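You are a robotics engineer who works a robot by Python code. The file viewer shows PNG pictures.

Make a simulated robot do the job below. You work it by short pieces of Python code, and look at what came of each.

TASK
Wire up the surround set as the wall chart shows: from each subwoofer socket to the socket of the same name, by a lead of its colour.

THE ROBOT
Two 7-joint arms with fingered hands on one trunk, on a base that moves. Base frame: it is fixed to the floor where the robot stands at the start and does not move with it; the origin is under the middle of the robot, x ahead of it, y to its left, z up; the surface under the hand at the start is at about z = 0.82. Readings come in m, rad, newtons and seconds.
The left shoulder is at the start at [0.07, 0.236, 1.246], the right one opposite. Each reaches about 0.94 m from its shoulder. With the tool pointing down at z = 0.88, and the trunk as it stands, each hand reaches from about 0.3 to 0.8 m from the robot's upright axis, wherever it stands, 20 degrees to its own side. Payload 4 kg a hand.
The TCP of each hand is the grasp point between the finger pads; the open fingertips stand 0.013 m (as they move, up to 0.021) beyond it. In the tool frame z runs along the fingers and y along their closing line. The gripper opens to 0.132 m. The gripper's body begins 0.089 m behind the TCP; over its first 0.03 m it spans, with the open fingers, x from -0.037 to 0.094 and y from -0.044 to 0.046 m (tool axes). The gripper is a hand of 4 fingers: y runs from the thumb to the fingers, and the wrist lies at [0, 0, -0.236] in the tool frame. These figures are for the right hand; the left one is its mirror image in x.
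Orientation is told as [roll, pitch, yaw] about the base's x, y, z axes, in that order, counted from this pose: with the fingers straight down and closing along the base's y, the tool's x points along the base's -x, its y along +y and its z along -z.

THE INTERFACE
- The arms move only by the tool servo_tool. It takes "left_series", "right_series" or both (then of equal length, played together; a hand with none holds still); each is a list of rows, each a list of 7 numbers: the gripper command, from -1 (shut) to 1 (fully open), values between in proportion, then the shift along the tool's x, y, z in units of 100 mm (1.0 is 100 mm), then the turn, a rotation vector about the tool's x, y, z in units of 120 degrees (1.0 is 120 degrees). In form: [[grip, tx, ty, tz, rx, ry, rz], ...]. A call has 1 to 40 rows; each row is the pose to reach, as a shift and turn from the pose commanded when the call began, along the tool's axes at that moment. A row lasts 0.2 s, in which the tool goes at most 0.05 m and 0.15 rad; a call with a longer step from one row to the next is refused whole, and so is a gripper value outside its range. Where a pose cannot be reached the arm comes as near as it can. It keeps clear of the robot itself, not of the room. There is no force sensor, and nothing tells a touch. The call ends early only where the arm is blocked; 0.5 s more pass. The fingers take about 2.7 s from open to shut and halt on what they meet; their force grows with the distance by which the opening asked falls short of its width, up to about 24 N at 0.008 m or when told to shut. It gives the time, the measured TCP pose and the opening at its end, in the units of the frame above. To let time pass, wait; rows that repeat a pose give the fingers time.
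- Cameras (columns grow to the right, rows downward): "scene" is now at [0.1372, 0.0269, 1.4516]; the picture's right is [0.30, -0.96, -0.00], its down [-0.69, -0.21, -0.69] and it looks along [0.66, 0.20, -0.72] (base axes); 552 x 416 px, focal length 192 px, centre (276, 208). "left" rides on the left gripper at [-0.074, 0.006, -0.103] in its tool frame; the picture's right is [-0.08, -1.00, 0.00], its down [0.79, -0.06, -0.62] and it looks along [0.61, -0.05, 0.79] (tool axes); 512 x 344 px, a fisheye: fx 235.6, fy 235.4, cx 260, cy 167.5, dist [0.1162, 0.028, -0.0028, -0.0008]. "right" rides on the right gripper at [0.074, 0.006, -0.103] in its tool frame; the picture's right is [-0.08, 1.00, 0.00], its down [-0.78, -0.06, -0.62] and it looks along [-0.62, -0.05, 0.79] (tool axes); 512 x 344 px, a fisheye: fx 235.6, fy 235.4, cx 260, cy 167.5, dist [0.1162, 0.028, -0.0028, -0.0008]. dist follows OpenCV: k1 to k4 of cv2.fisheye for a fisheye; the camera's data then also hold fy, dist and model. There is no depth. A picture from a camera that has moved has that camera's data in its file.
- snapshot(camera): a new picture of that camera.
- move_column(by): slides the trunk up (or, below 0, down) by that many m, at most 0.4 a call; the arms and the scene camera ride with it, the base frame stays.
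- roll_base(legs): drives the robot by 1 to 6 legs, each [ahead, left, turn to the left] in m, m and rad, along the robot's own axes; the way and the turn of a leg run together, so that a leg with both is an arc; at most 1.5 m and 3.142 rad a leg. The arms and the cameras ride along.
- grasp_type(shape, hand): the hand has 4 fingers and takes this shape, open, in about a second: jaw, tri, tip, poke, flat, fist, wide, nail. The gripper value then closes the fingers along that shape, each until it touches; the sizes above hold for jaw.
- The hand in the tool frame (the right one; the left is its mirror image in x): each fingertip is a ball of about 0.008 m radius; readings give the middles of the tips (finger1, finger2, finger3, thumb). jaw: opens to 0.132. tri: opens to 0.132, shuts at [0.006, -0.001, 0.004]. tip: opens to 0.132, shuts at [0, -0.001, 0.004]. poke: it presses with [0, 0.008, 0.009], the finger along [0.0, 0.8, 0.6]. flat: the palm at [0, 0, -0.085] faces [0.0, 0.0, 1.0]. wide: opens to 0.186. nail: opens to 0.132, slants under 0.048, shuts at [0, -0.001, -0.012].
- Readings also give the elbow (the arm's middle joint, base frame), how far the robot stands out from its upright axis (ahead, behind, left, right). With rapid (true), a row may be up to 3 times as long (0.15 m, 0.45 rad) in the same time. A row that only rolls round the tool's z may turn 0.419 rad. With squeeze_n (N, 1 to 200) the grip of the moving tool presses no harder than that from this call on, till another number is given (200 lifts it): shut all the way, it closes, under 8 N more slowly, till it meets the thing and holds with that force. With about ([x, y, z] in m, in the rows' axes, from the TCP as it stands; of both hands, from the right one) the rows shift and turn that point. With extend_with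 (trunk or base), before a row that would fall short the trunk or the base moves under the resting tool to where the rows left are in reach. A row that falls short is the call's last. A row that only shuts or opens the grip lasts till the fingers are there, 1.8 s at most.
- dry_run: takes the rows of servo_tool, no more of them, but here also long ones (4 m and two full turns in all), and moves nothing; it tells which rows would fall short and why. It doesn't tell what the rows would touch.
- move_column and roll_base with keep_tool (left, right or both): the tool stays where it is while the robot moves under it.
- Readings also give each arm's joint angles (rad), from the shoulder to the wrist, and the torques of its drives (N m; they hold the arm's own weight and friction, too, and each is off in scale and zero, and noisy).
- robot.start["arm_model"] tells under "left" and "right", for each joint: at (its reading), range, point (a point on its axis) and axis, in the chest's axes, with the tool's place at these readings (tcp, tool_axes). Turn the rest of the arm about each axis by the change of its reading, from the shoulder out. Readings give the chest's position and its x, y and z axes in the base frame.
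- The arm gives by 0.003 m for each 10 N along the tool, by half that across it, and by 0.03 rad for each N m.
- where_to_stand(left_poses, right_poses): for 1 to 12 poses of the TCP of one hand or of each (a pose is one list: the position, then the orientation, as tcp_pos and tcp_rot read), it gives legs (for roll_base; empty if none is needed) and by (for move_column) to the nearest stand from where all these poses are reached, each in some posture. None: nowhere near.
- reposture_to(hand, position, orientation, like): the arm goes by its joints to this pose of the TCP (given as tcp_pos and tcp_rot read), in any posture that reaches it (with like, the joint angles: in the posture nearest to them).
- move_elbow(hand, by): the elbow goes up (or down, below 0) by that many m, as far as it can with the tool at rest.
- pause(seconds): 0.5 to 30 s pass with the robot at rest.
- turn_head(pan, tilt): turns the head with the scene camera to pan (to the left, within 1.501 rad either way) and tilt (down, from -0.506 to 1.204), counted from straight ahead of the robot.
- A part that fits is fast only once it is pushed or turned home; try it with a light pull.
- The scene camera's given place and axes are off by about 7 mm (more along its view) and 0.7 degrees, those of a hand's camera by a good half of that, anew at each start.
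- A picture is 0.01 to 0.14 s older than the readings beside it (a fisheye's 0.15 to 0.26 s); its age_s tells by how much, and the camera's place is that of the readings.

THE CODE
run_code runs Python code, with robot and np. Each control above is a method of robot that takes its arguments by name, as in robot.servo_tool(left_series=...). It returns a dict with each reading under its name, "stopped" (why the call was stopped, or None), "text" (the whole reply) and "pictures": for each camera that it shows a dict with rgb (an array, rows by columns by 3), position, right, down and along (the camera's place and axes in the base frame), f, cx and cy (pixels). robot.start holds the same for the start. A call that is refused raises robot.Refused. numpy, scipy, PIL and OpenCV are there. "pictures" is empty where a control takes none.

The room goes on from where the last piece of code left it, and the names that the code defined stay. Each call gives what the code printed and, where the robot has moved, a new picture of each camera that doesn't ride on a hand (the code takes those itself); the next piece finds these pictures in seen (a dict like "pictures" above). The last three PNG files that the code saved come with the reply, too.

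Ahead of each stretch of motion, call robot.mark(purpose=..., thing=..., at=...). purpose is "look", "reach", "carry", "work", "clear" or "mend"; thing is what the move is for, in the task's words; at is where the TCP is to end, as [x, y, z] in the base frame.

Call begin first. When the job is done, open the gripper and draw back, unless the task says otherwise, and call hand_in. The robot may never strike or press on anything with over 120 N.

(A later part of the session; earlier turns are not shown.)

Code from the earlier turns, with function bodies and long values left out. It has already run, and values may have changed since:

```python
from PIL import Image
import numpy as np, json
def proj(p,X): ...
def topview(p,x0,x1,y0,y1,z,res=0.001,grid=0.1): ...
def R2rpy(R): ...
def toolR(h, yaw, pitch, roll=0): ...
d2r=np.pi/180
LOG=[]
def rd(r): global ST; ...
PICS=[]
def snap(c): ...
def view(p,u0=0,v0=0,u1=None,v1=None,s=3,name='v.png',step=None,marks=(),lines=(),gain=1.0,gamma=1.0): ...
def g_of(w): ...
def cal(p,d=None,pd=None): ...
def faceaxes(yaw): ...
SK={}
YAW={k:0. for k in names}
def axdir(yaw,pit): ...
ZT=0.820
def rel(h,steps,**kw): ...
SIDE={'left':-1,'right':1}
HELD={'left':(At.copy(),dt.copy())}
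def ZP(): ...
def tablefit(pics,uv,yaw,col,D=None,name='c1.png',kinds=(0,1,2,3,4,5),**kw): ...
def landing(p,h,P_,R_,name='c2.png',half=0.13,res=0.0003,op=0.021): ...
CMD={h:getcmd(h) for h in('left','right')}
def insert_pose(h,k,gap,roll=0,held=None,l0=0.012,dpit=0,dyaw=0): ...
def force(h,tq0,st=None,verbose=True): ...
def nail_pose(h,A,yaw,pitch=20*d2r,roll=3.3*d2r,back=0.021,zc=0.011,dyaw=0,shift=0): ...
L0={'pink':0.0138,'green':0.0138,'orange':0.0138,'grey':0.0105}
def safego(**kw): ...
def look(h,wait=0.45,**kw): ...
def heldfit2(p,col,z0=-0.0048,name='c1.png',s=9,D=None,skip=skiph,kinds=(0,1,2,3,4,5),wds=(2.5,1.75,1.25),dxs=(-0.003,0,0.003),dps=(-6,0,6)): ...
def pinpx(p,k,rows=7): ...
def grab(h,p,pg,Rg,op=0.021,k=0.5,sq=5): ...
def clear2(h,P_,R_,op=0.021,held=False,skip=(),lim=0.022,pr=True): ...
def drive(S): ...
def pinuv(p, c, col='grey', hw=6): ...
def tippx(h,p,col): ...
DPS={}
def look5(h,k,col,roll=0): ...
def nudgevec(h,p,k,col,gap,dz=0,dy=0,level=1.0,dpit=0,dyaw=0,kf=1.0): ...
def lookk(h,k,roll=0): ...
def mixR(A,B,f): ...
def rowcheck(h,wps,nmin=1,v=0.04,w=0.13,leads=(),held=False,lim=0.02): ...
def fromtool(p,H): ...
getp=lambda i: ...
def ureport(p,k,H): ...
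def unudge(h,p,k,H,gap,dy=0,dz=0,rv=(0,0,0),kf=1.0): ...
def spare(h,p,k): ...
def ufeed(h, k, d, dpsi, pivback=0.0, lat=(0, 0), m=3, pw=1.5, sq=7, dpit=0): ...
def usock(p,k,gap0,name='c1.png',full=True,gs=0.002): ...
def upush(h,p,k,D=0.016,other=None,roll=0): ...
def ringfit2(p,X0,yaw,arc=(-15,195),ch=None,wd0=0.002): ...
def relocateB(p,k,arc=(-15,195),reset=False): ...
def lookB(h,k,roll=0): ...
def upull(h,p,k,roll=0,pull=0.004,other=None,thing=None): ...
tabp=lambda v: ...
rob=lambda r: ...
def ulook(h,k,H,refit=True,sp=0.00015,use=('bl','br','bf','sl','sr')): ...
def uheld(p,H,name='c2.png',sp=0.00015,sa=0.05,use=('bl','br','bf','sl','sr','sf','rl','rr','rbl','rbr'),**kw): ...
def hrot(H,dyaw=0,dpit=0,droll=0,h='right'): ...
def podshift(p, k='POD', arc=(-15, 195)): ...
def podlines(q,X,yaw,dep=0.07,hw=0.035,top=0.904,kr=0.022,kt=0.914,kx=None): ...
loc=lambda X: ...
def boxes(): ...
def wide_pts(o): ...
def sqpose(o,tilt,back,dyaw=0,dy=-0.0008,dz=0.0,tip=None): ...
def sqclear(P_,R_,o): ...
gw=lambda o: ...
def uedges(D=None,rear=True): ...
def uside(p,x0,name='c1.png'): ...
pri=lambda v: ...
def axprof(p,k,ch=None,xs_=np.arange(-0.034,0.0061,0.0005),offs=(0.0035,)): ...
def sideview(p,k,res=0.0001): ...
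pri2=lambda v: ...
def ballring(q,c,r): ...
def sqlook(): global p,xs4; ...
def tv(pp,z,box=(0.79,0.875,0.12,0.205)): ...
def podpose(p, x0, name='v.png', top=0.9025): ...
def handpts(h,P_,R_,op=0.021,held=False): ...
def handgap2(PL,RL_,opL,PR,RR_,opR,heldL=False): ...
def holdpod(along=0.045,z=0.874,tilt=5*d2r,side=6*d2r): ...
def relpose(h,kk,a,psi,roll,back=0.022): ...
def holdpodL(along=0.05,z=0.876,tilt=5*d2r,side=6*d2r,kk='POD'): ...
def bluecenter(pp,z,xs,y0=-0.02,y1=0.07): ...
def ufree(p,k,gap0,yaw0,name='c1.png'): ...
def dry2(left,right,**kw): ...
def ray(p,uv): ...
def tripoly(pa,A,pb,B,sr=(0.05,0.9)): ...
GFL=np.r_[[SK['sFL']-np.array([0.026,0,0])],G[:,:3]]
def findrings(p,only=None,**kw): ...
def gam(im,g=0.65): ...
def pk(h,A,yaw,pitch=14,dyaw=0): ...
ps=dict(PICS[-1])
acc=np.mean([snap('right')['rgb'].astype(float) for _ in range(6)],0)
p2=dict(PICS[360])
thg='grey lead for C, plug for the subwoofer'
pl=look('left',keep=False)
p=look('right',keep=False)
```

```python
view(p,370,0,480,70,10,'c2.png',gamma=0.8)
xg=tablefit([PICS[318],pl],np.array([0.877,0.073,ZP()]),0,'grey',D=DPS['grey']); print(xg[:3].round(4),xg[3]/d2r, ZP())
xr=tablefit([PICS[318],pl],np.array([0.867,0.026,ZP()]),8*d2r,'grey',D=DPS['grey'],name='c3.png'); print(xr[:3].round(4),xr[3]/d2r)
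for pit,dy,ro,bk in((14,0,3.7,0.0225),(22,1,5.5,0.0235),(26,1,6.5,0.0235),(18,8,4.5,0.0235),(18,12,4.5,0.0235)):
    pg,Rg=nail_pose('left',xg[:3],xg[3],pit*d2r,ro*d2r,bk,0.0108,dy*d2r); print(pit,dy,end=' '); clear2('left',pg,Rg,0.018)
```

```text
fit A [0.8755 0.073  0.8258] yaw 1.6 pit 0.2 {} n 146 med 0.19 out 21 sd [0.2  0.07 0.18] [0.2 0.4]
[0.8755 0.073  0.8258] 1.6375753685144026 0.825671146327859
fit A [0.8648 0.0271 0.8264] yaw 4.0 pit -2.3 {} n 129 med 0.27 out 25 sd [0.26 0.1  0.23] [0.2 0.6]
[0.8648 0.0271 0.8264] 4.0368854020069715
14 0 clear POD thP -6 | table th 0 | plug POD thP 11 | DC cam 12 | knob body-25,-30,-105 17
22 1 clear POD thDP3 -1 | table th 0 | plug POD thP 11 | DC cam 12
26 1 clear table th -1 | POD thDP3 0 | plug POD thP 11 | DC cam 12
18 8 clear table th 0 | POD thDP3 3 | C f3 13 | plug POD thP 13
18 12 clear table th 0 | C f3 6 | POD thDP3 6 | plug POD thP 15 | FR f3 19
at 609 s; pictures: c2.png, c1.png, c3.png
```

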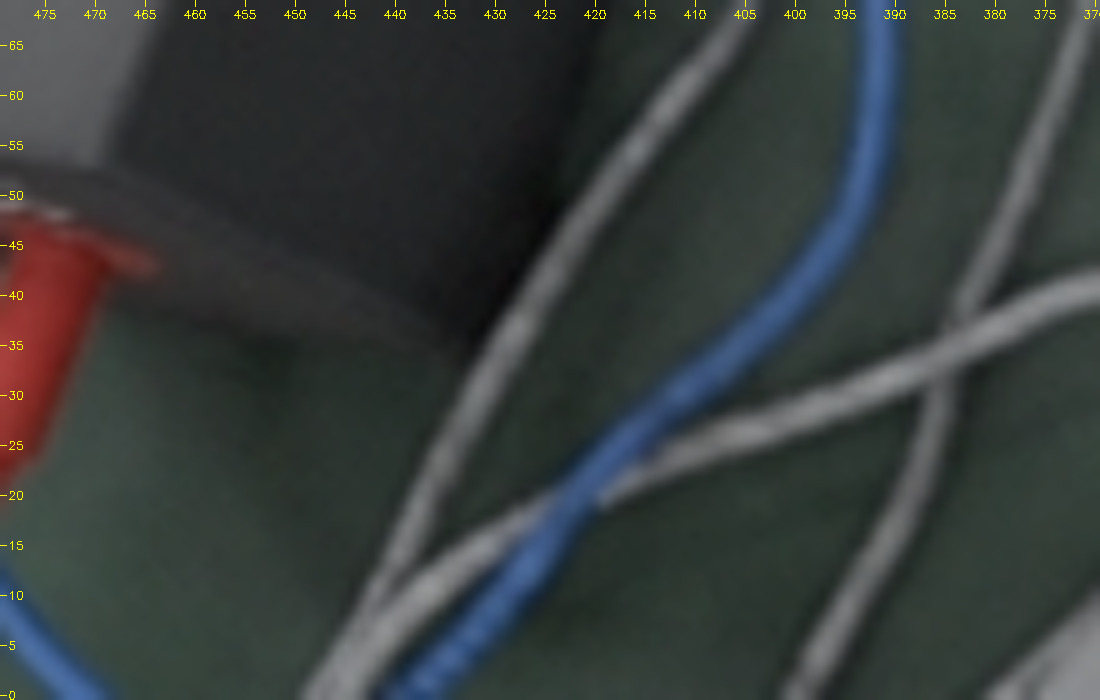

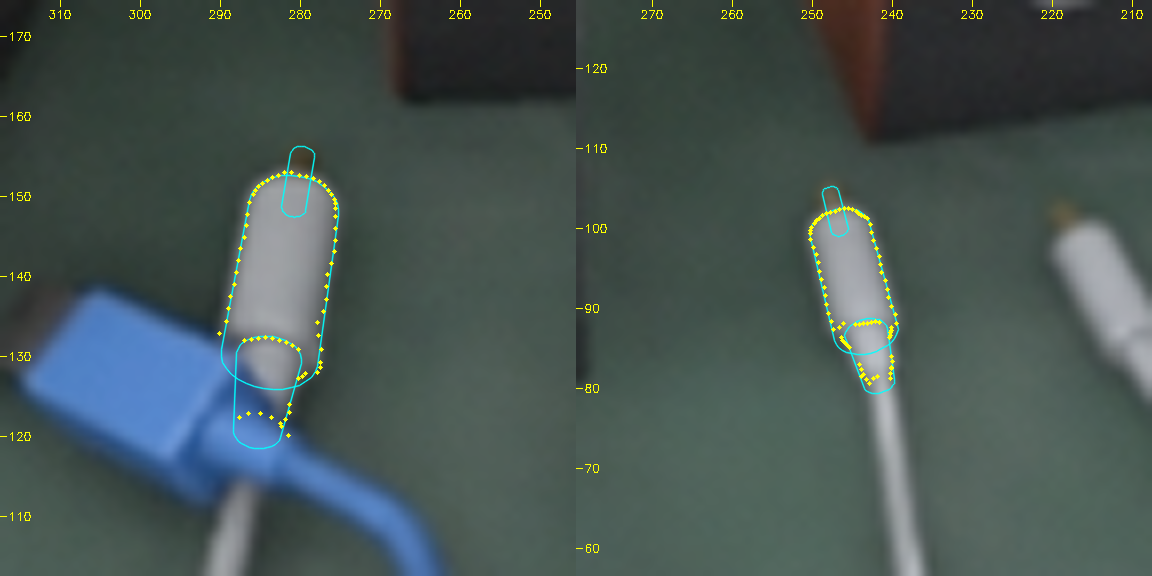

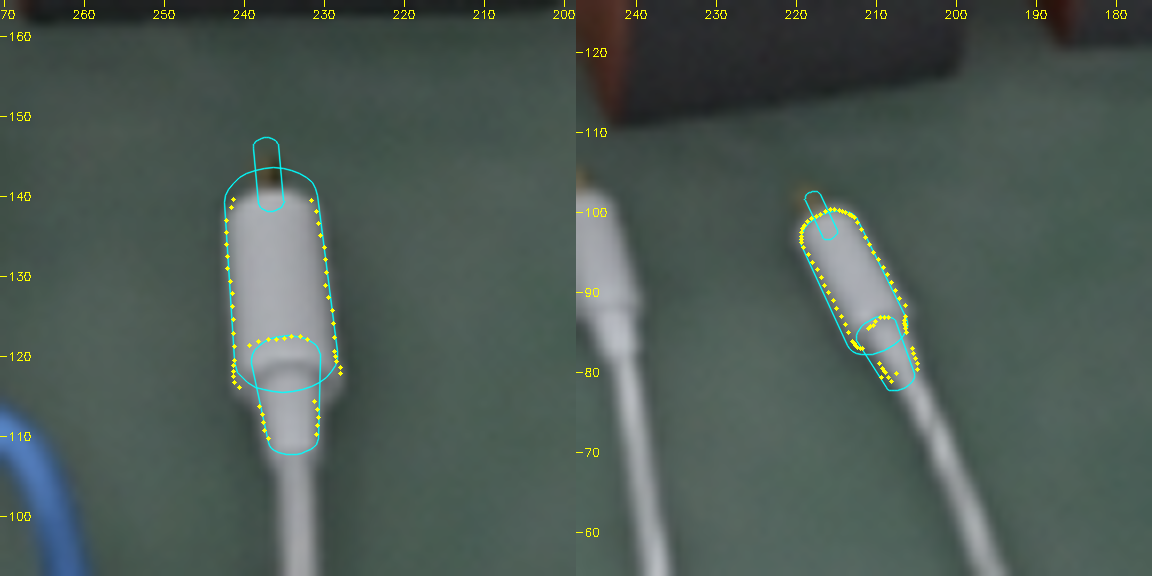

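```python
h='left'
pg,Rg=nail_pose(h,xg[:3],xg[3],24*d2r,5*d2r,0.0235,0.011,2*d2r,-0.001); Hg=pg+np.array([-0.02,0,0.045])
wps=[(Hg+np.array([-0.02,0.006,0.035]),Rg,g_of(0.0185)),(Hg,Rg)]
rowcheck(h,wps); print(handgap2(Hg,Rg,0.02,*CMD['right'],0.02))
robot.mark(purpose='reach',thing=thg,at=[float(a) for a in pg])
r=safego(left=wps)
pl=look(h,keep=False); xg=tablefit([pl],xg[:3],xg[3],'grey',D=DPS['grey']); print(ST['left_opening'])
pg,Rg=nail_pose(h,xg[:3],xg[3],24*d2r,5*d2r,0.0235,0.011,2*d2r,-0.001); landing(pl,h,pg,Rg,op=0.0185); clear2(h,pg,Rg,0.0185)
view(pl,200,60,450,280,4.5,'c3.png',gamma=0.6,lines=podlines(cal(pl),SK['POD'],YAW['POD'],0.1,0.033,0.9025,0.0235,0.917))
```

```text
left 7 rows {'POD': (17.0, 'thD', 6)}
(0.088, 'w0.24', 'f3')
7 rows; every row is in reach
left
left 7 rows; err mm [ 1.2 -1.8 -1.2] mrad [1. 0. 1.] open 0.0178 tq [30.64, 1.05, 7.88, -1.31, 0.73, -0.34, -0.09] stopped None
pic 376 pd [-0.6  0.4  0.1  0.2  0.   0.9] {'sDC': [0.1, -0.1], 'sRR': [0.0, 0.0]}
fit A [0.8752 0.0735 0.8256] yaw 1.8 pit -0.5 {} n 79 med 0.13 out 5 sd [0.43 0.06 0.26] [0.1 0.3]
0.0178
bottoms mm: th 0.0  thD 6.1  thP 27.1  f2 3.3  f2D 12.0  f2P 36.8  f1 2.2  f1D 11.8  f3 20.9  f3D 30.4  f3P 52.8  f3K 84.4  cam 43.4  
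clear table th 0 | POD thDP3 1 | plug POD thP 12 | DC cam 15
at 611 s; pictures: scene, c1.png, c2.png, c3.png
```

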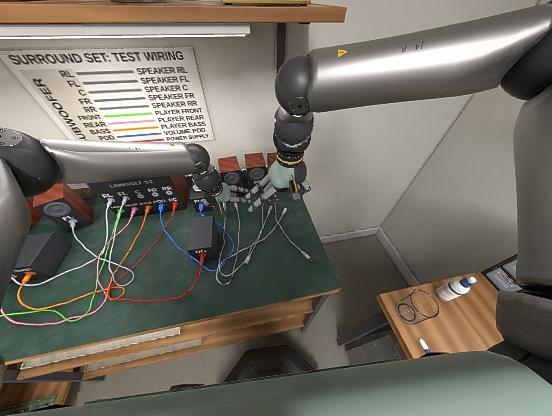

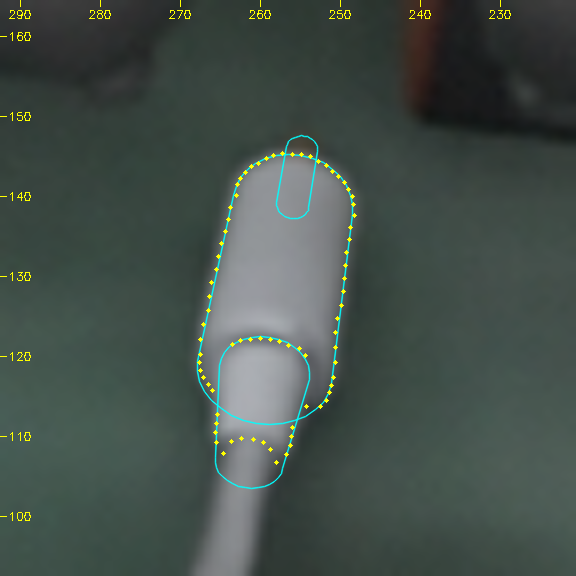

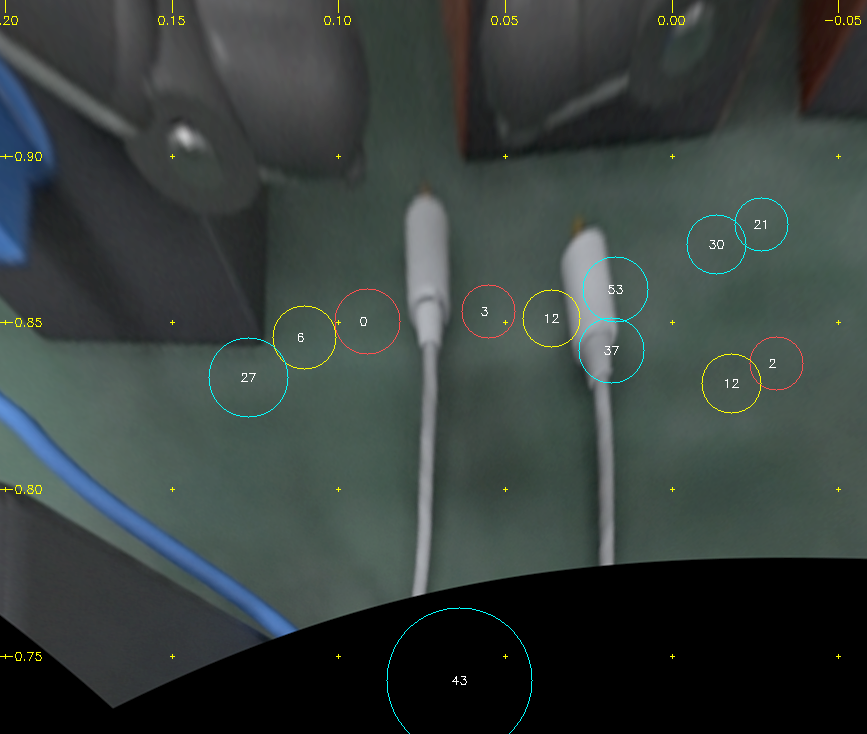

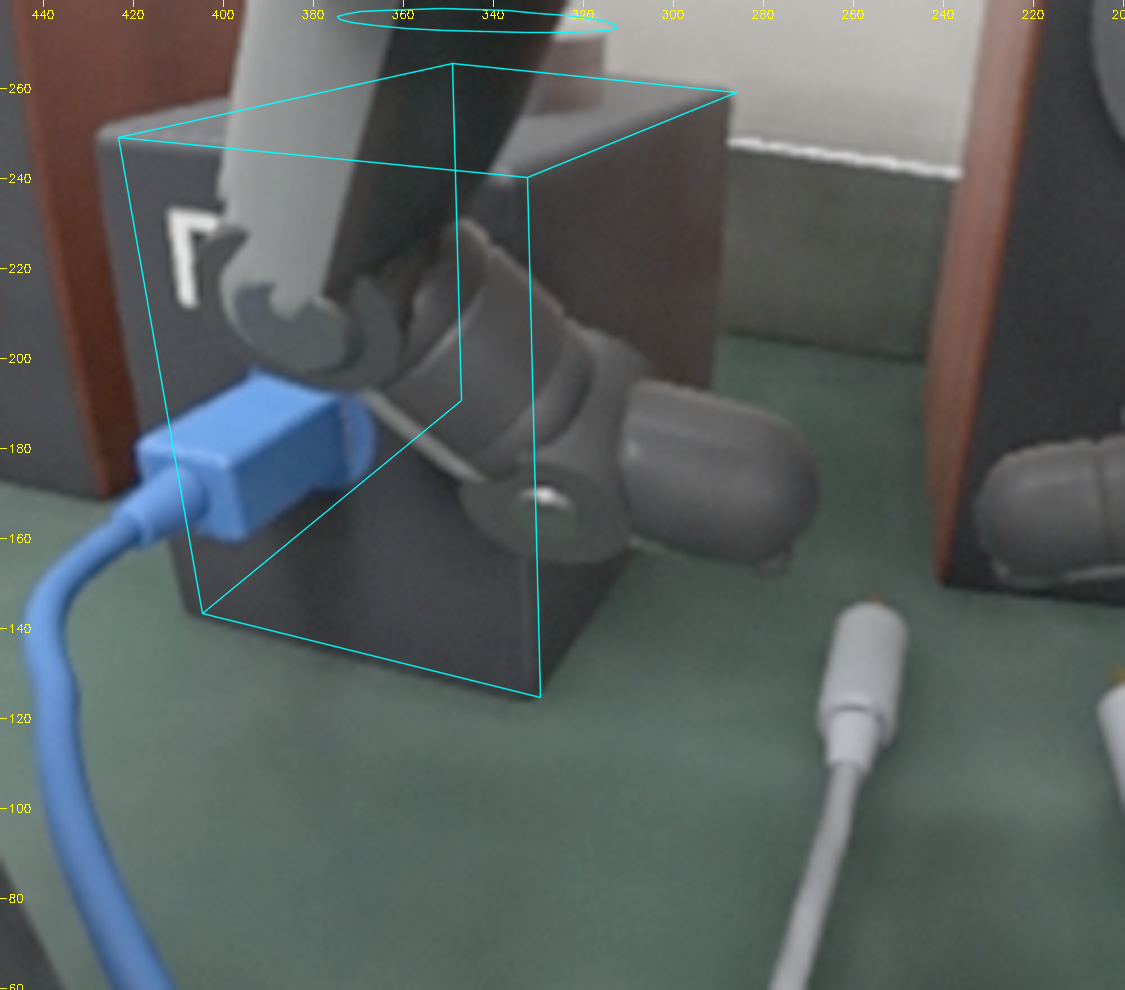

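```python
def pick2(h,p,pg,Rg,thing,op,relp,rely=0,sh=0.021,up=(0,0,0.032)):
    robot.mark(purpose='reach',thing=thing,at=[float(a) for a in pg])
    r=grab(h,p,pg,Rg,op=op)
    if not 0.003<r[h+'_opening']<0.009: print('odd opening'); p=look(h,keep=False); view(p,s=2,name='c2.png',gamma=0.8); return p,False
    up=np.array(up); robot.mark(purpose='carry',thing=thing,at=[float(a) for a in pg+up])
    rel(h,[(-1,up*np.array([f*f,f*f,f])) for f in(0.2,0.5,1)],squeeze_n=5); sx=-SIDE[h]
    HELD[h]=(np.array([sx*sh,-0.0015,-0.0047+sh*np.tan(relp*d2r)]),np.array([sx*np.cos(relp*d2r),rely*d2r,np.sin(relp*d2r)]))
    p=look(h,keep=False); heldfit2(p,'grey',name='c2.png',D=DPS['grey'])
    return p,0.003<ST[h+'_opening']<0.009 and 0.014<abs(HELD[h][0][0])<0.025
pg,Rg=nail_pose(h,xg[:3],xg[3],24*d2r,5*d2r,0.0230,0.0109,2.5*d2r,-0.0012)
pl,ok=pick2(h,pl,pg,Rg,thg,0.0185,24,2,sh=0.019,up=(-0.015,-0.003,0.034)); print(ok)
view(pl,150,60,450,280,3.7,'c3.png',gamma=0.6,lines=podlines(cal(pl),SK['POD'],YAW['POD'],0.1,0.033,0.9025,0.0235,0.917))
```

```text
left grab: err [ 0.9 -0.7  1.4] open 0.006 stopped None [[-0.0229, 0.0959, -0.0055], [0.0, 0.0099, -0.0105], [0.0232, 0.0918, -0.0039], [0.0003, -0.0143, -0.0132]]
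left 3 rows; err mm [1.2 0.4 1.6] mrad [ 1. -1. -0.] open 0.0055 tq [30.28, 0.08, 8.13, -2.03, 0.61, -0.2, -0.13] stopped None
pic 377 pd [-0.1  0.1  0.2  0.1 -0.2  0.2] {'sDC': [-0.1, -0.0], 'sRR': [0.0, 0.0]}
held: score 33 of 44; in tool [19.  -1.5  2.9] rel pitch 22.3 yaw 0.3 axis at x=0 [ 0.  -1.5 -4.9]
True
at 615 s; pictures: scene, c2.png, c3.png
```

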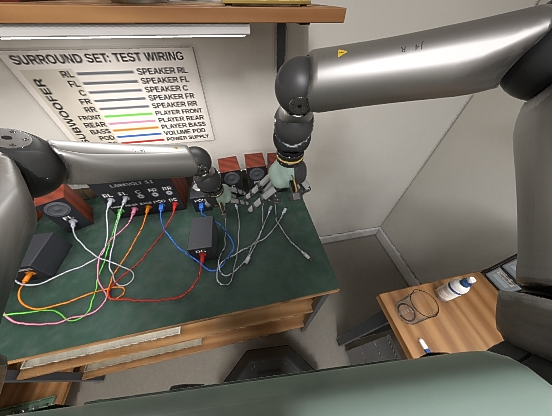

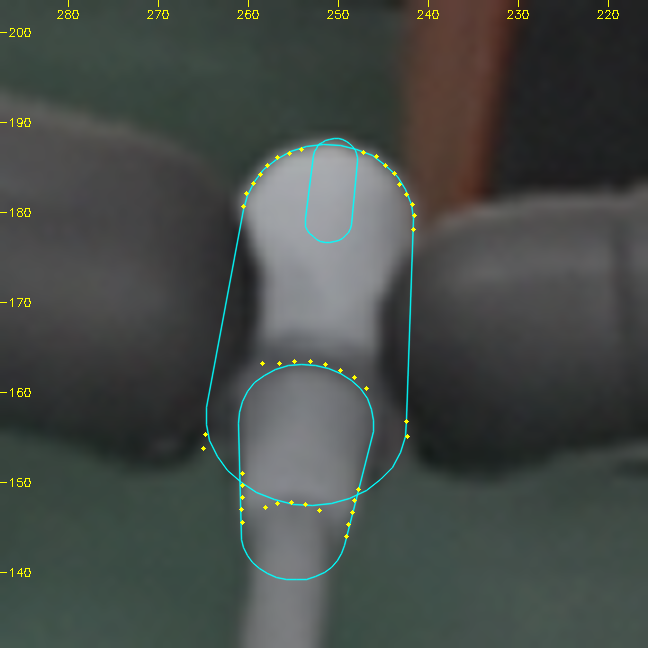

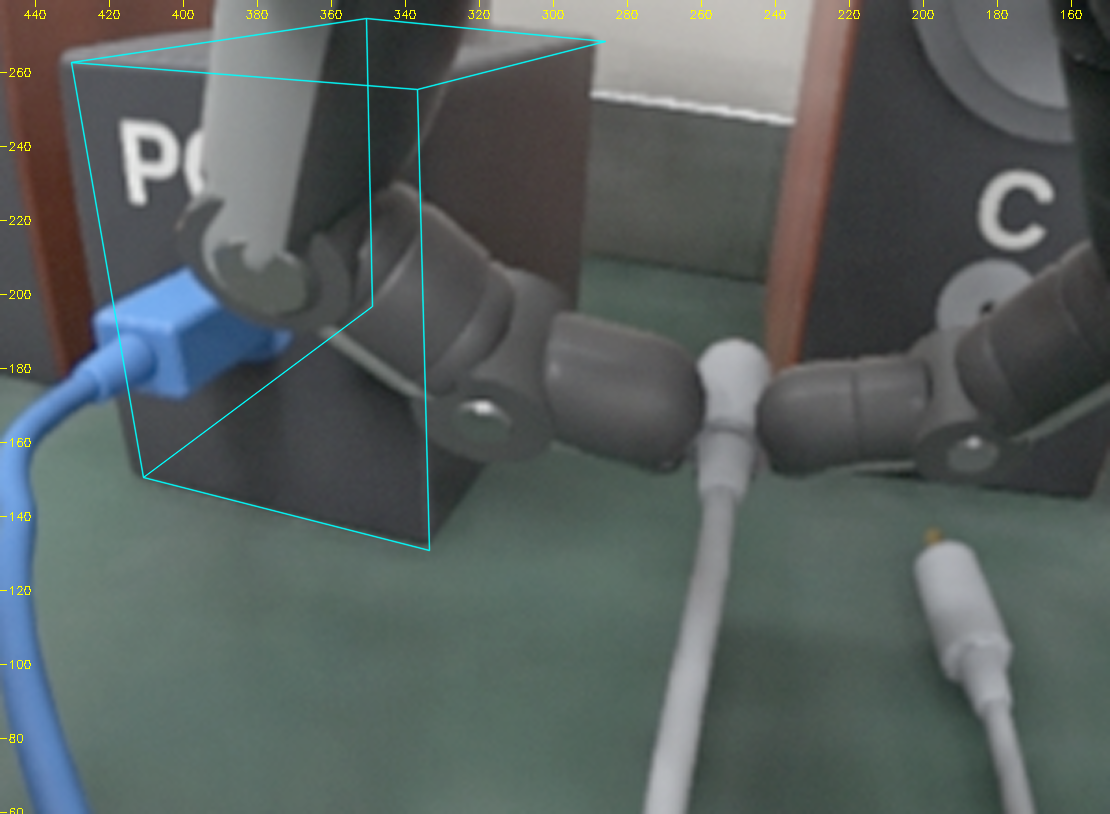

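```python
k='sC'; n=axdir(YAW[k],0); _,e1,e2=faceaxes(YAW[k])
Pp,Rp=insert_pose(h,k,0.009,roll=-2*d2r,l0=L0['grey']); P_,R_=CMD[h]; print(Pp.round(4),R2rpy(Rp)/d2r); clear2(h,Pp,Rp,0.0055,True)
W2=np.array([0.785,0.235,0.955])
wps=[(np.array([0.812,0.078,0.915]),R_),(np.array([0.785,0.14,0.955]),mixR(R_,Rp,0.4)),(W2,mixR(R_,Rp,0.8))]
res=rowcheck(h,wps,v=0.025,held=True)
robot.mark(purpose='carry',thing=thg,at=[float(a) for a in Pp])
r=safego(left=wps,v=0.025,squeeze_n=12)
pl=look(h,keep=False); heldfit2(pl,'grey',name='c1.png',D=DPS['grey'],dps=(-12,-6,0,6))
p=look('right',keep=False); view(p,250,0,512,260,4,'c2.png',gamma=0.7)
ps=snap('scene'); view(ps,150,170,310,300,7,'c3.png',gamma=0.7)
```

```text
[0.8345 0.3608 0.9197] [ -2.10804429  22.27982691 179.65132114]
clear sBASS f3 10 | plug sFL thD 13
left 12 rows {}
12 rows; every row is in reach
left
left 12 rows; err mm [ 0.8 -0.4  1.7] mrad [-1. -1. -1.] open 0.0052 tq [25.91, -2.1, 8.86, -1.72, 0.52, -0.29, -0.1] stopped None
pic 378 pd [-0.7  0.4 -0.8 -0.5  1.2  1.3] {'FR': [0.0, 0.1], 'sBASS': [-0.0, -0.0], 'sC': [0.1, 0.1], 'sDC': [0.0, -0.5], 'sFL': [0.1, -0.0], 'sFRONT': [-0.1, 0.1], 'sPOD': [0.1, -0.2], 'sREAR': [-0.0, 0.0], 'sRL': [-0.0, -0.1]}
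held: score 31 of 47; in tool [20.1 -1.8 -4.6] rel pitch 0.5 yaw -0.7 axis at x=0 [ 0.  -1.6 -4.7]
pic 379 pd [ 0.4  0.4  0.5  0.5 -1.7  0.9] {'FR': [-0.0, 0.0], 'RR': [0.1, 0.2]}
at 618 s; pictures: scene, c1.png, c2.png, c3.png
```

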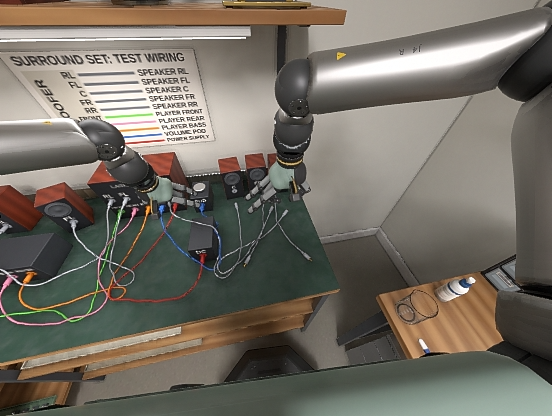

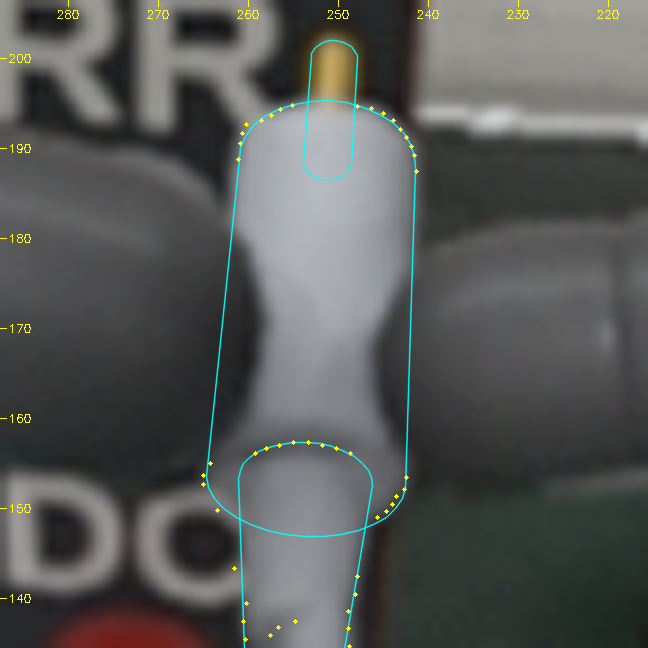

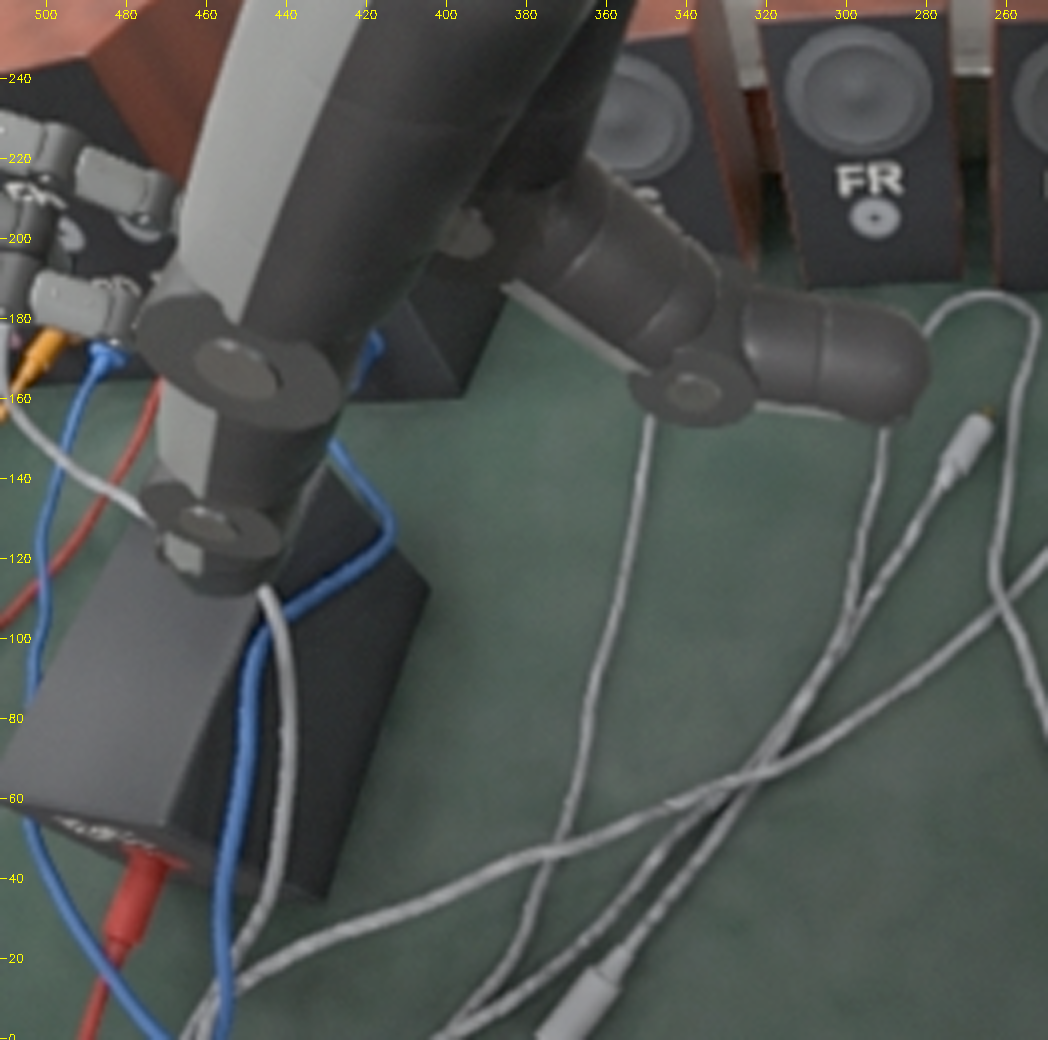

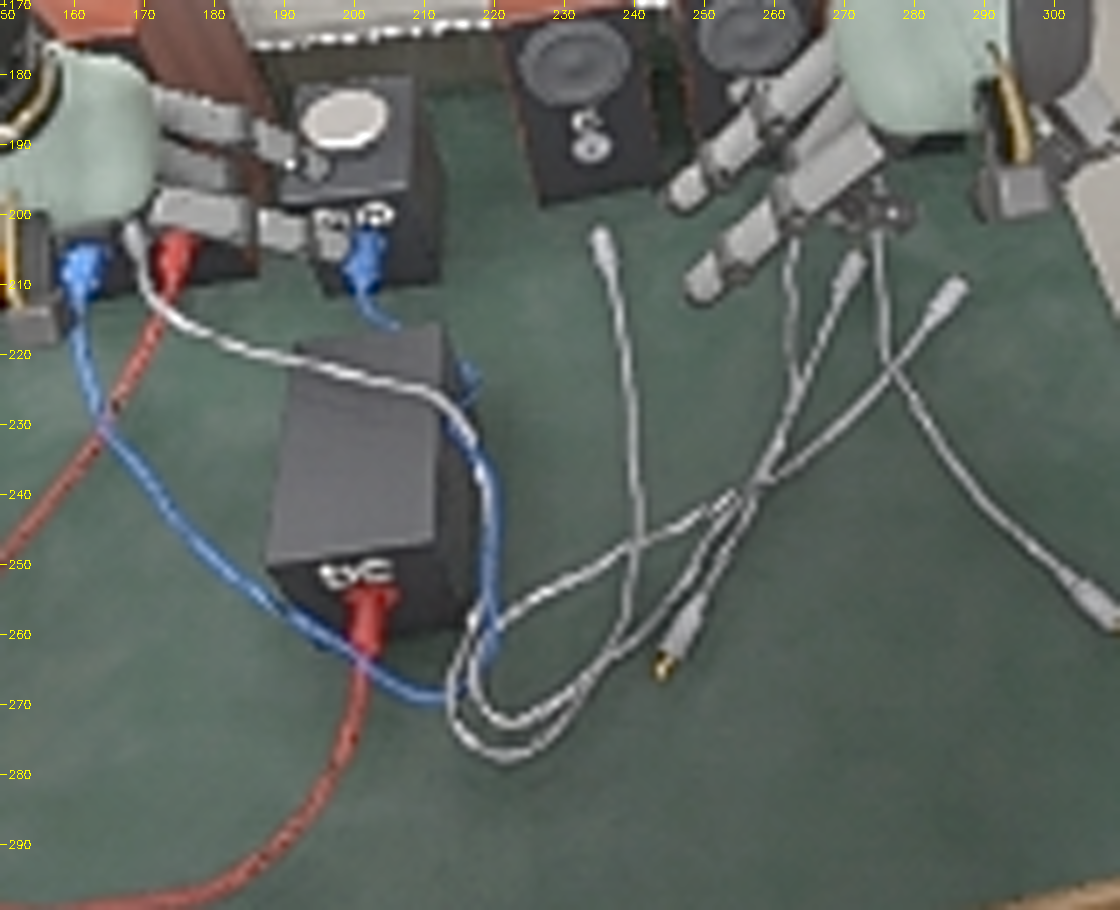

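```python
Ra=toolR(h,28*d2r,20*d2r); Rb=toolR(h,45*d2r,20*d2r)
wps=[(np.array([0.775,0.295,0.937]),Ra),(np.array([0.768,0.412,0.937]),Rb)]
res=rowcheck(h,wps,v=0.025,held=True,leads=[GFL],lim=0.03)
robot.mark(purpose='carry',thing=thg,at=[float(a) for a in Pp])
r=safego(left=wps,v=0.025,squeeze_n=12)
pl=look(h,keep=False); heldfit2(pl,'grey',name='c1.png',D=DPS['grey'],dps=(-6,0,6,12,18,24))
p=look('right',keep=False); view(p,250,0,512,260,4,'c2.png',gamma=0.7)
ps=snap('scene'); view(ps,110,170,310,300,5.5,'c3.png',gamma=0.7)
```

```text
left 10 rows {'sBASS': (18.0, 'f3', 9), 'lead0': (34.7, 'f2', 9)}
10 rows; every row is in reach
left
left 10 rows; err mm [ 0.1 -0.6  0.6] mrad [7. 3. 2.] open 0.0049 tq [24.7, -2.49, 8.33, -2.14, 0.14, -0.23, -0.15] stopped None
pic 381 pd [-1.4 -0.1 -0.2  0.3  0.9 -0.4] {'sBASS': [0.0, 0.0], 'sDC': [-0.1, -0.3], 'sFR': [0.0, -0.0], 'sPOD': [0.0, -0.1], 'sREAR': [0.1, 0.2], 'sRL': [0.1, 0.1]}
held: score 26 of 36; in tool [19.7 -1.7 -4.5] rel pitch 0.8 yaw -1.1 axis at x=0 [ 0.  -1.4 -4.8]
pic 382 pd [ 0.5  0.5  0.4 -0.1 -1.8  1.3] {'FR': [0.0, 0.1], 'RR': [0.2, 0.2], 'sFR': [-0.0, 0.0], 'sRR': [-0.0, -0.1]}
at 621 s; pictures: scene, c1.png, c2.png, c3.png
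```

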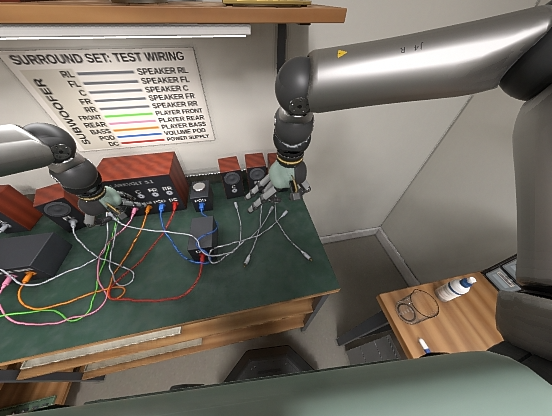

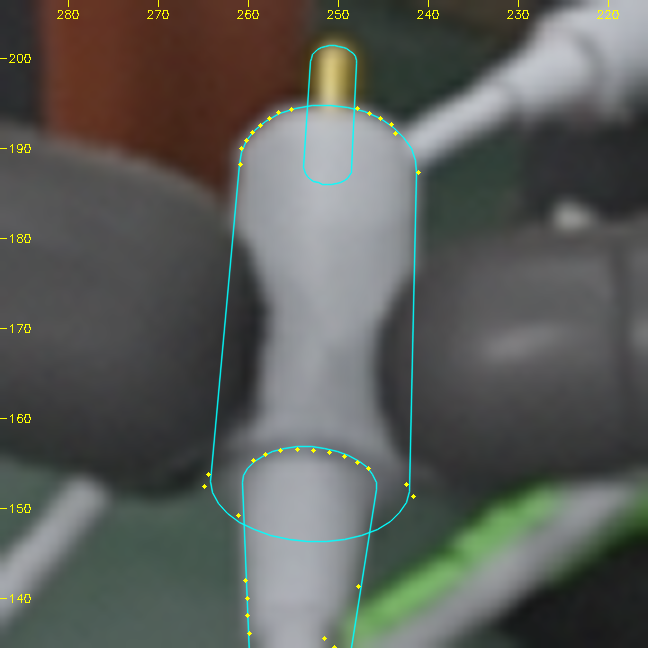

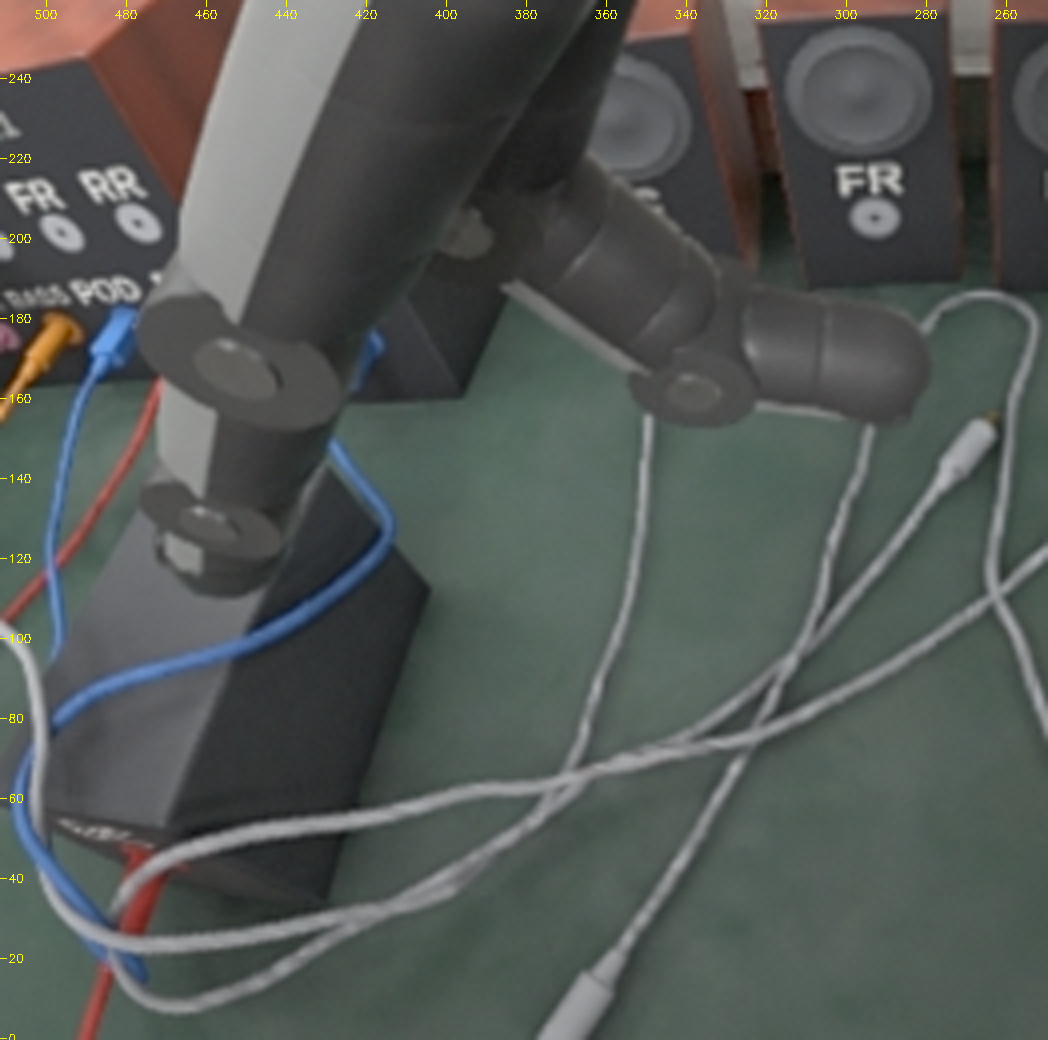

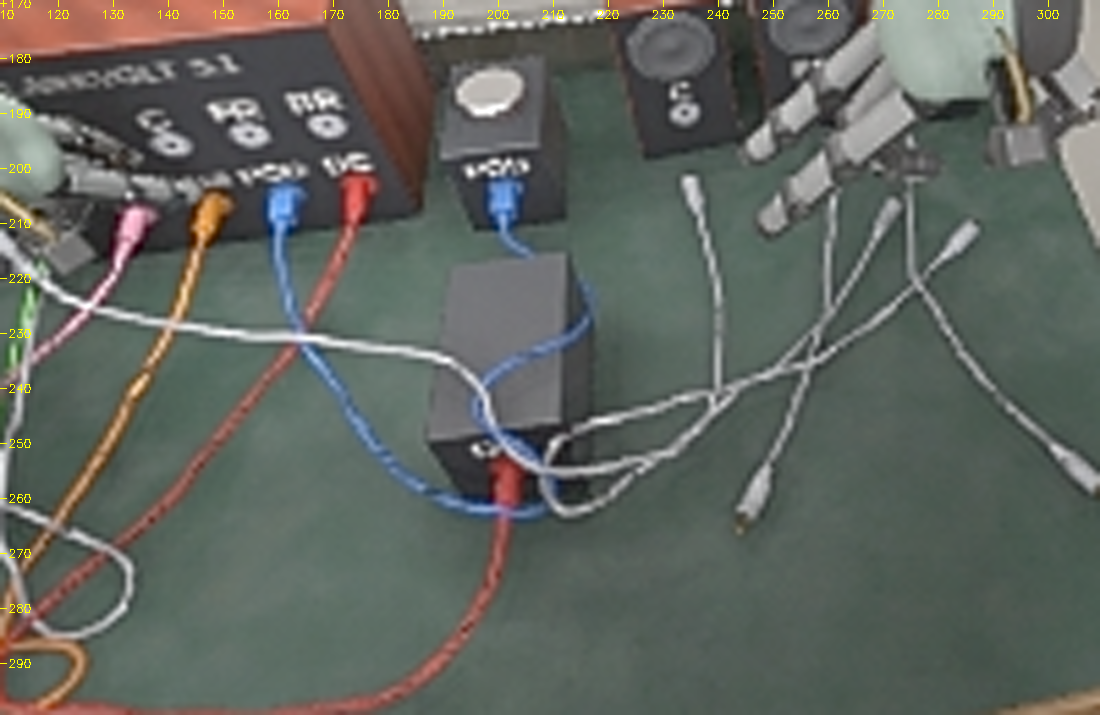

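```python
print(ST['left_fingertips'])
for dy,dp in((0,0),(-3,0),(-3,3),(-4,3),(-5,3),(-5,5),(-6,2)):
    o=[]
    for gap in(0.0,-0.002,-0.0048):
        P_,R_=insert_pose(h,k,gap,roll=-2*d2r,l0=L0['grey'],dpit=dp*d2r,dyaw=dy*d2r); o.append([c for c in clear2(h,P_,R_,0.005,True,pr=False)][:2])
    print(dy,dp,o)
# earlier poses at the upper row
for L_ in LOG:
    for h_ in('left','right'):
        P_=np.array(L_[h_+'_tcp_pos'])
        if P_[0]>0.825 and 0.905<P_[2]<0.93 and 0.39<P_[1]<0.48 and L_['time']<400: print(L_['time'],h_,L_[h_+'_tcp_pos'],(np.array(L_[h_+'_tcp_rot'])/d2r).round(1),L_[h_+'_opening'])
```

```text
[[-0.0223, 0.0887, -0.0007], [0.0, 0.0099, -0.0105], [0.023, 0.0792, 0.0025], [-0.0001, -0.014, -0.0117]]
0 0 [[(-1, 'sBASS', 'f3P'), (12, 'plug sFL', 'thD')], [(-3, 'sBASS', 'f3P'), (12, 'plug sFL', 'thD')], [(-6, 'sBASS', 'f3P'), (11, 'plug sFL', 'thD')]]
-3 0 [[(2, 'sBASS', 'f3PK3'), (11, 'plug sFL', 'thD')], [(0, 'sBASS', 'f3PK3'), (10, 'plug sFL', 'thD')], [(-3, 'sBASS', 'f3PK3'), (10, 'plug sFL', 'thD')]]
-3 3 [[(4, 'sBASS', 'f3P'), (10, 'plug sFL', 'thD')], [(2, 'sBASS', 'f3P'), (9, 'plug sFL', 'thD')], [(0, 'sBASS', 'f3P'), (9, 'plug sFL', 'thD')]]
-4 3 [[(5, 'sBASS', 'f3P'), (9, 'plug sFL', 'thD')], [(3, 'sBASS', 'f3P'), (9, 'plug sFL', 'thD')], [(1, 'sBASS', 'f3P'), (8, 'plug sFL', 'thD')]]
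-5 3 [[(6, 'sBASS', 'f3P'), (9, 'plug sFL', 'thD')], [(4, 'sBASS', 'f3P'), (8, 'plug sFL', 'thD')], [(2, 'sBASS', 'f3P'), (8, 'plug sFL', 'thD')]]
-5 5 [[(8, 'plug sFL', 'thD'), (8, 'sBASS', 'f3P')], [(6, 'sBASS', 'f3P'), (8, 'plug sFL', 'thD')], [(3, 'sBASS', 'f3P'), (7, 'plug sFL', 'thD')]]
-6 2 [[(6, 'sBASS', 'f3PK3'), (9, 'plug sFL', 'thD')], [(4, 'sBASS', 'f3PK3'), (8, 'plug sFL', 'thD')], [(2, 'sBASS', 'f3PK3'), (8, 'plug sFL', 'thD')]]
109.8 left [0.83, 0.4626, 0.9207] [  3.   11.5 173.1] 0.0035
111.0 left [0.8466, 0.4619, 0.9189] [  3.1  11.4 173.4] 0.0035
112.4 left [0.8543, 0.4608, 0.9196] [  2.9  11.1 173.5] 0.0029
208.3 left [0.8276, 0.4595, 0.9202] [  1.7   9.2 176.9] 0.006
209.2 left [0.8392, 0.4599, 0.9195] [  2.1   7.8 177. ] 0.006
210.6 left [0.8429, 0.461, 0.9198] [  1.9   7.7 177.2] 0.004
212.3 left [0.8471, 0.4606, 0.9198] [  2.1   7.2 174.9] 0.0039
213.9 left [0.8363, 0.4605, 0.9128] [  1.8  14.3 174.5] 0.0147
215.6 left [0.8358, 0.4606, 0.9101] [  1.8  14.3 174.5] 0.001
217.1 left [0.8435, 0.4586, 0.9094] [  2.   14.4 174.4] 0.0017
218.5 left [0.8404, 0.4597, 0.9098] [  2.2  14.8 174.6] 0.001
219.1 left [0.8369, 0.4589, 0.9107] [  2.1  14.5 174.6] 0.0084
305.3 left [0.8303, 0.4109, 0.9179] [ -3.   10.5 176.6] 0.0053
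306.3 left [0.838, 0.4089, 0.9191] [ -2.8   8.  176.6] 0.0053
307.2 left [0.8413, 0.4126, 0.9186] [ -2.8   7.6 176.5] 0.0053
308.1 left [0.8409, 0.4102, 0.9194] [ -2.8   7.6 176.5] 0.0049
309.2 left [0.8452, 0.4114, 0.9205] [ -3.    7.6 174.8] 0.0048
310.1 left [0.8485, 0.4112, 0.9208] [ -3.    7.5 174.8] 0.0033
311.4 left [0.8364, 0.4143, 0.9122] [ -3.3  14.  175.3] 0.0165
313.1 left [0.8372, 0.4123, 0.9106] [ -3.3  13.9 175.3] 0.0017
314.8 left [0.8442, 0.4112, 0.9107] [ -3.4  13.8 175.2] 0.0023
315.9 left [0.8423, 0.413, 0.9133] [ -3.3  14.1 175.4] 0.0015
316.9 left [0.841, 0.4131, 0.9118] [ -3.3  14.  175.3] 0.0169
at 621 s; pictures: none, as the robot has not moved
```

```python
Pp,Rp=insert_pose(h,k,0.008,roll=-2*d2r,l0=L0['grey'],dpit=4*d2r,dyaw=-4*d2r); P_,R_=CMD[h]
wps=[(np.array([0.788,0.368,0.932]),mixR(R_,Rp,0.65)),(Pp+np.array([-0.014,-0.003,0.003]),Rp),(Pp,Rp)]
res=rowcheck(h,wps,v=0.025,held=True,leads=[GFL])
if min(v[0] for v in res.values())>=3:
    r=safego(left=wps,v=0.025); tq0=ST['left_joint torques']
    pl=lookk(h,k,-2*d2r); heldfit2(pl,'grey',name='c1.png',D=DPS['grey']); pl=look5(h,k,'grey',-2*d2r); spare(h,pl,k); print(tippx(h,pl,'grey'),pinuv(pl,tippx(h,pl,'grey')))
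```

```text
left 10 rows {'lead0': (12.9, 'thD', 9), 'plug sFL': (11.0, 'thD', 9), 'sBASS': (14.0, 'f3P', 9)}
10 rows; every row is in reach
left
left 10 rows; err mm [ 0.4 -0.5 -0.2] mrad [ 0. -2. -4.] open 0.0049 tq [30.37, -1.11, 6.88, -3.8, 0.4, -0.13, -0.11] stopped None
pic 384 ring [251.9 208.4] n 60 others ['sDC', 'sFR'] pd [-0.9 -0.2 -0.  -0.4  0.7 -0.5] dist 154.7 by size 156.6
held: score 34 of 44; in tool [19.8 -1.7 -4.1] rel pitch 2.5 yaw -0.7 axis at x=0 [ 0.  -1.4 -5. ]
pic 385 ring [251.9 208.4] n 60 others ['sDC', 'sFR'] pd [-0.9 -0.2  0.  -0.5  0.7 -0.6] dist 154.7 by size 156.7
tip - socket mm: depth -8.4 left -0.7 up -1.1 | axis yaw -4.7 pitch 2.4
spare tips [[-22.3, 88.7, -0.7], [23.0, 79.5, 2.8]] front gap mm [60.  13.9] world [[0.804, 0.276, 0.913], [0.85, 0.281, 0.913]]
[250.26682962 198.92686344] [250.46 197.57   9.4 ]
at 623 s; pictures: scene, c1.png, c2.png
```

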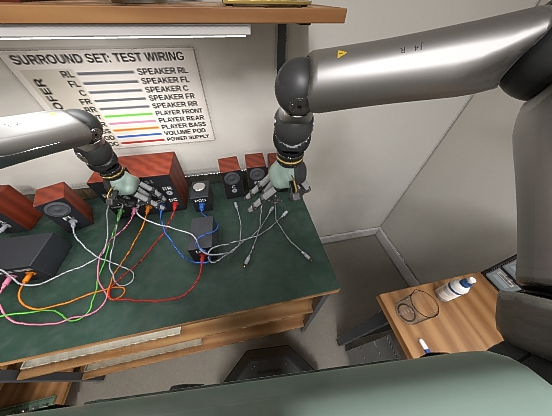

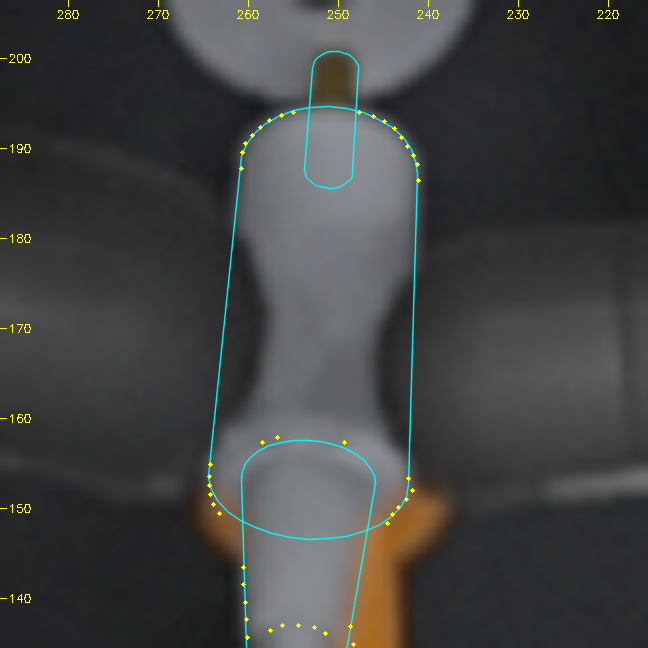

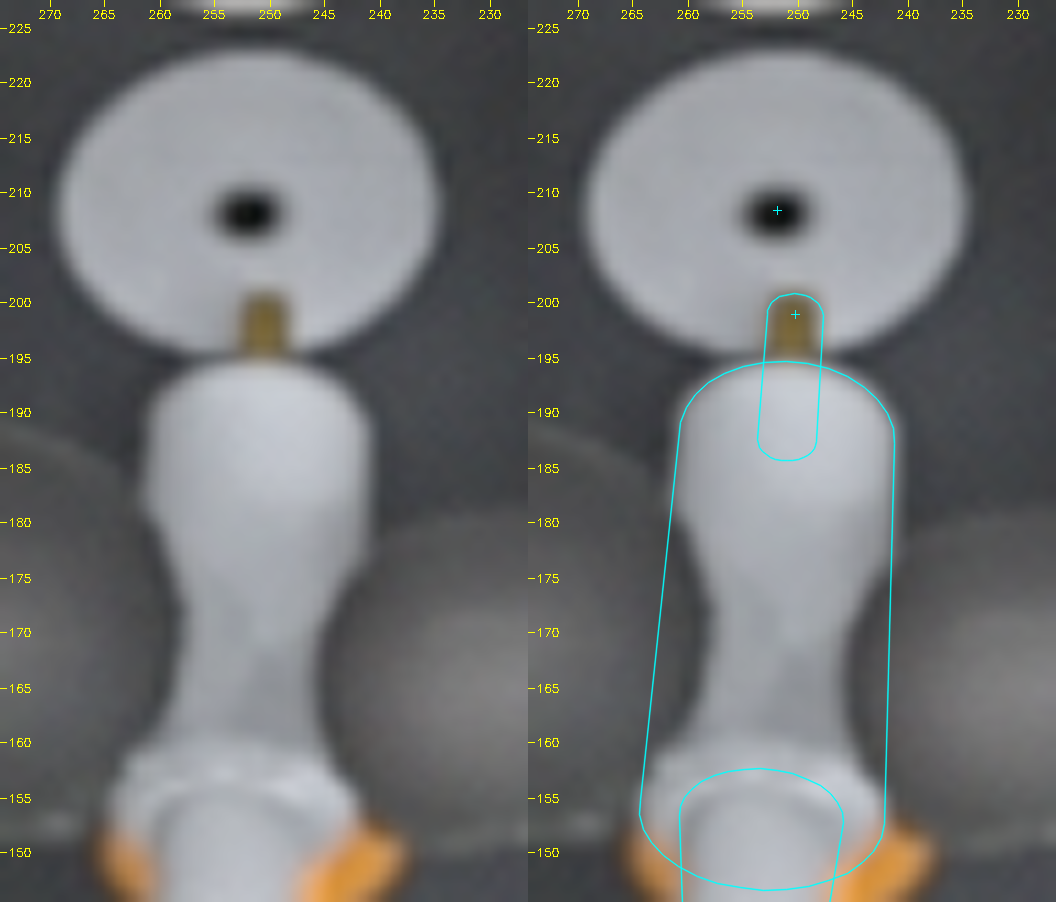

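```python
sh,rv=nudgevec(h,pl,k,'grey',0.001,level=0.0)
robot.mark(purpose='carry',thing=thg,at=[float(a) for a in CMD[h][0]+sh])
r=rel(h,[(-1,sh*0.55),(-1,sh)])
pl=look5(h,k,'grey',-2*d2r); spare(h,pl,k); c=proj(cal(pl),SK[k])[0]; print(c,tippx(h,pl,'grey'),pinuv(pl,tippx(h,pl,'grey'))); pinpx(pl,k); force(h,tq0)
```

```text
nudge [7.4 0.8 1.1] [-0.  0.  0.]
left 2 rows; err mm [ 1.  -0.9  0.1] mrad [ 0. -2. -3.] open 0.0043 tq [31.21, -1.25, 5.93, -4.63, 0.46, -0.25, -0.14] stopped None
pic 386 ring [249.4 200.2] n 60 others ['sDC', 'sFRONT', 'sREAR'] pd [-1.2 -0.1 -0.5  0.6  0.9 -0.6] dist 149.4 by size 150.9
tip - socket mm: depth -0.9 left 0.6 up -0.2 | axis yaw -4.6 pitch 2.4
spare tips [[-22.3, 88.7, -0.7], [23.0, 79.5, 2.8]] front gap mm [52.5  6.4] world [[0.812, 0.278, 0.913], [0.858, 0.283, 0.914]]
[249.34775839 200.19222203] [250.25867477 198.9353469 ] [249.57 198.55  13.52]
hole [249.3 200.2] cols from 255
204 [84 84 85 85 85 85 86 87 87 89 90 91 92]
203 [84 85 84 80 78 73 72 73 78 84 90 92 92]
202 [83 82 77 68 51 42 44 46 55 71 84 92 93]
201 [85 80 68 46 35 34 35 34 38 55 82 91 95]
200 [84 76 63 41 36 43 42 36 34 50 80 93 94]
199 [85 79 66 46 42 45 46 41 41 58 84 95 96]
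198 [84 82 71 52 44 47 46 46 55 74 88 96 97]
197 [83 81 74 55 46 48 46 51 67 85 93 96 96]
196 [81 80 74 57 53 51 50 55 73 88 94 97 96]
195 [83 84 83 78 78 76 71 71 81 93 96 99 97]
force on world N [0.4 0.7 0.2] res [ 0.58 -0.38 -0.85 -0.51  0.02  0.07 -0.03]
at 624 s; pictures: scene, c2.png
```

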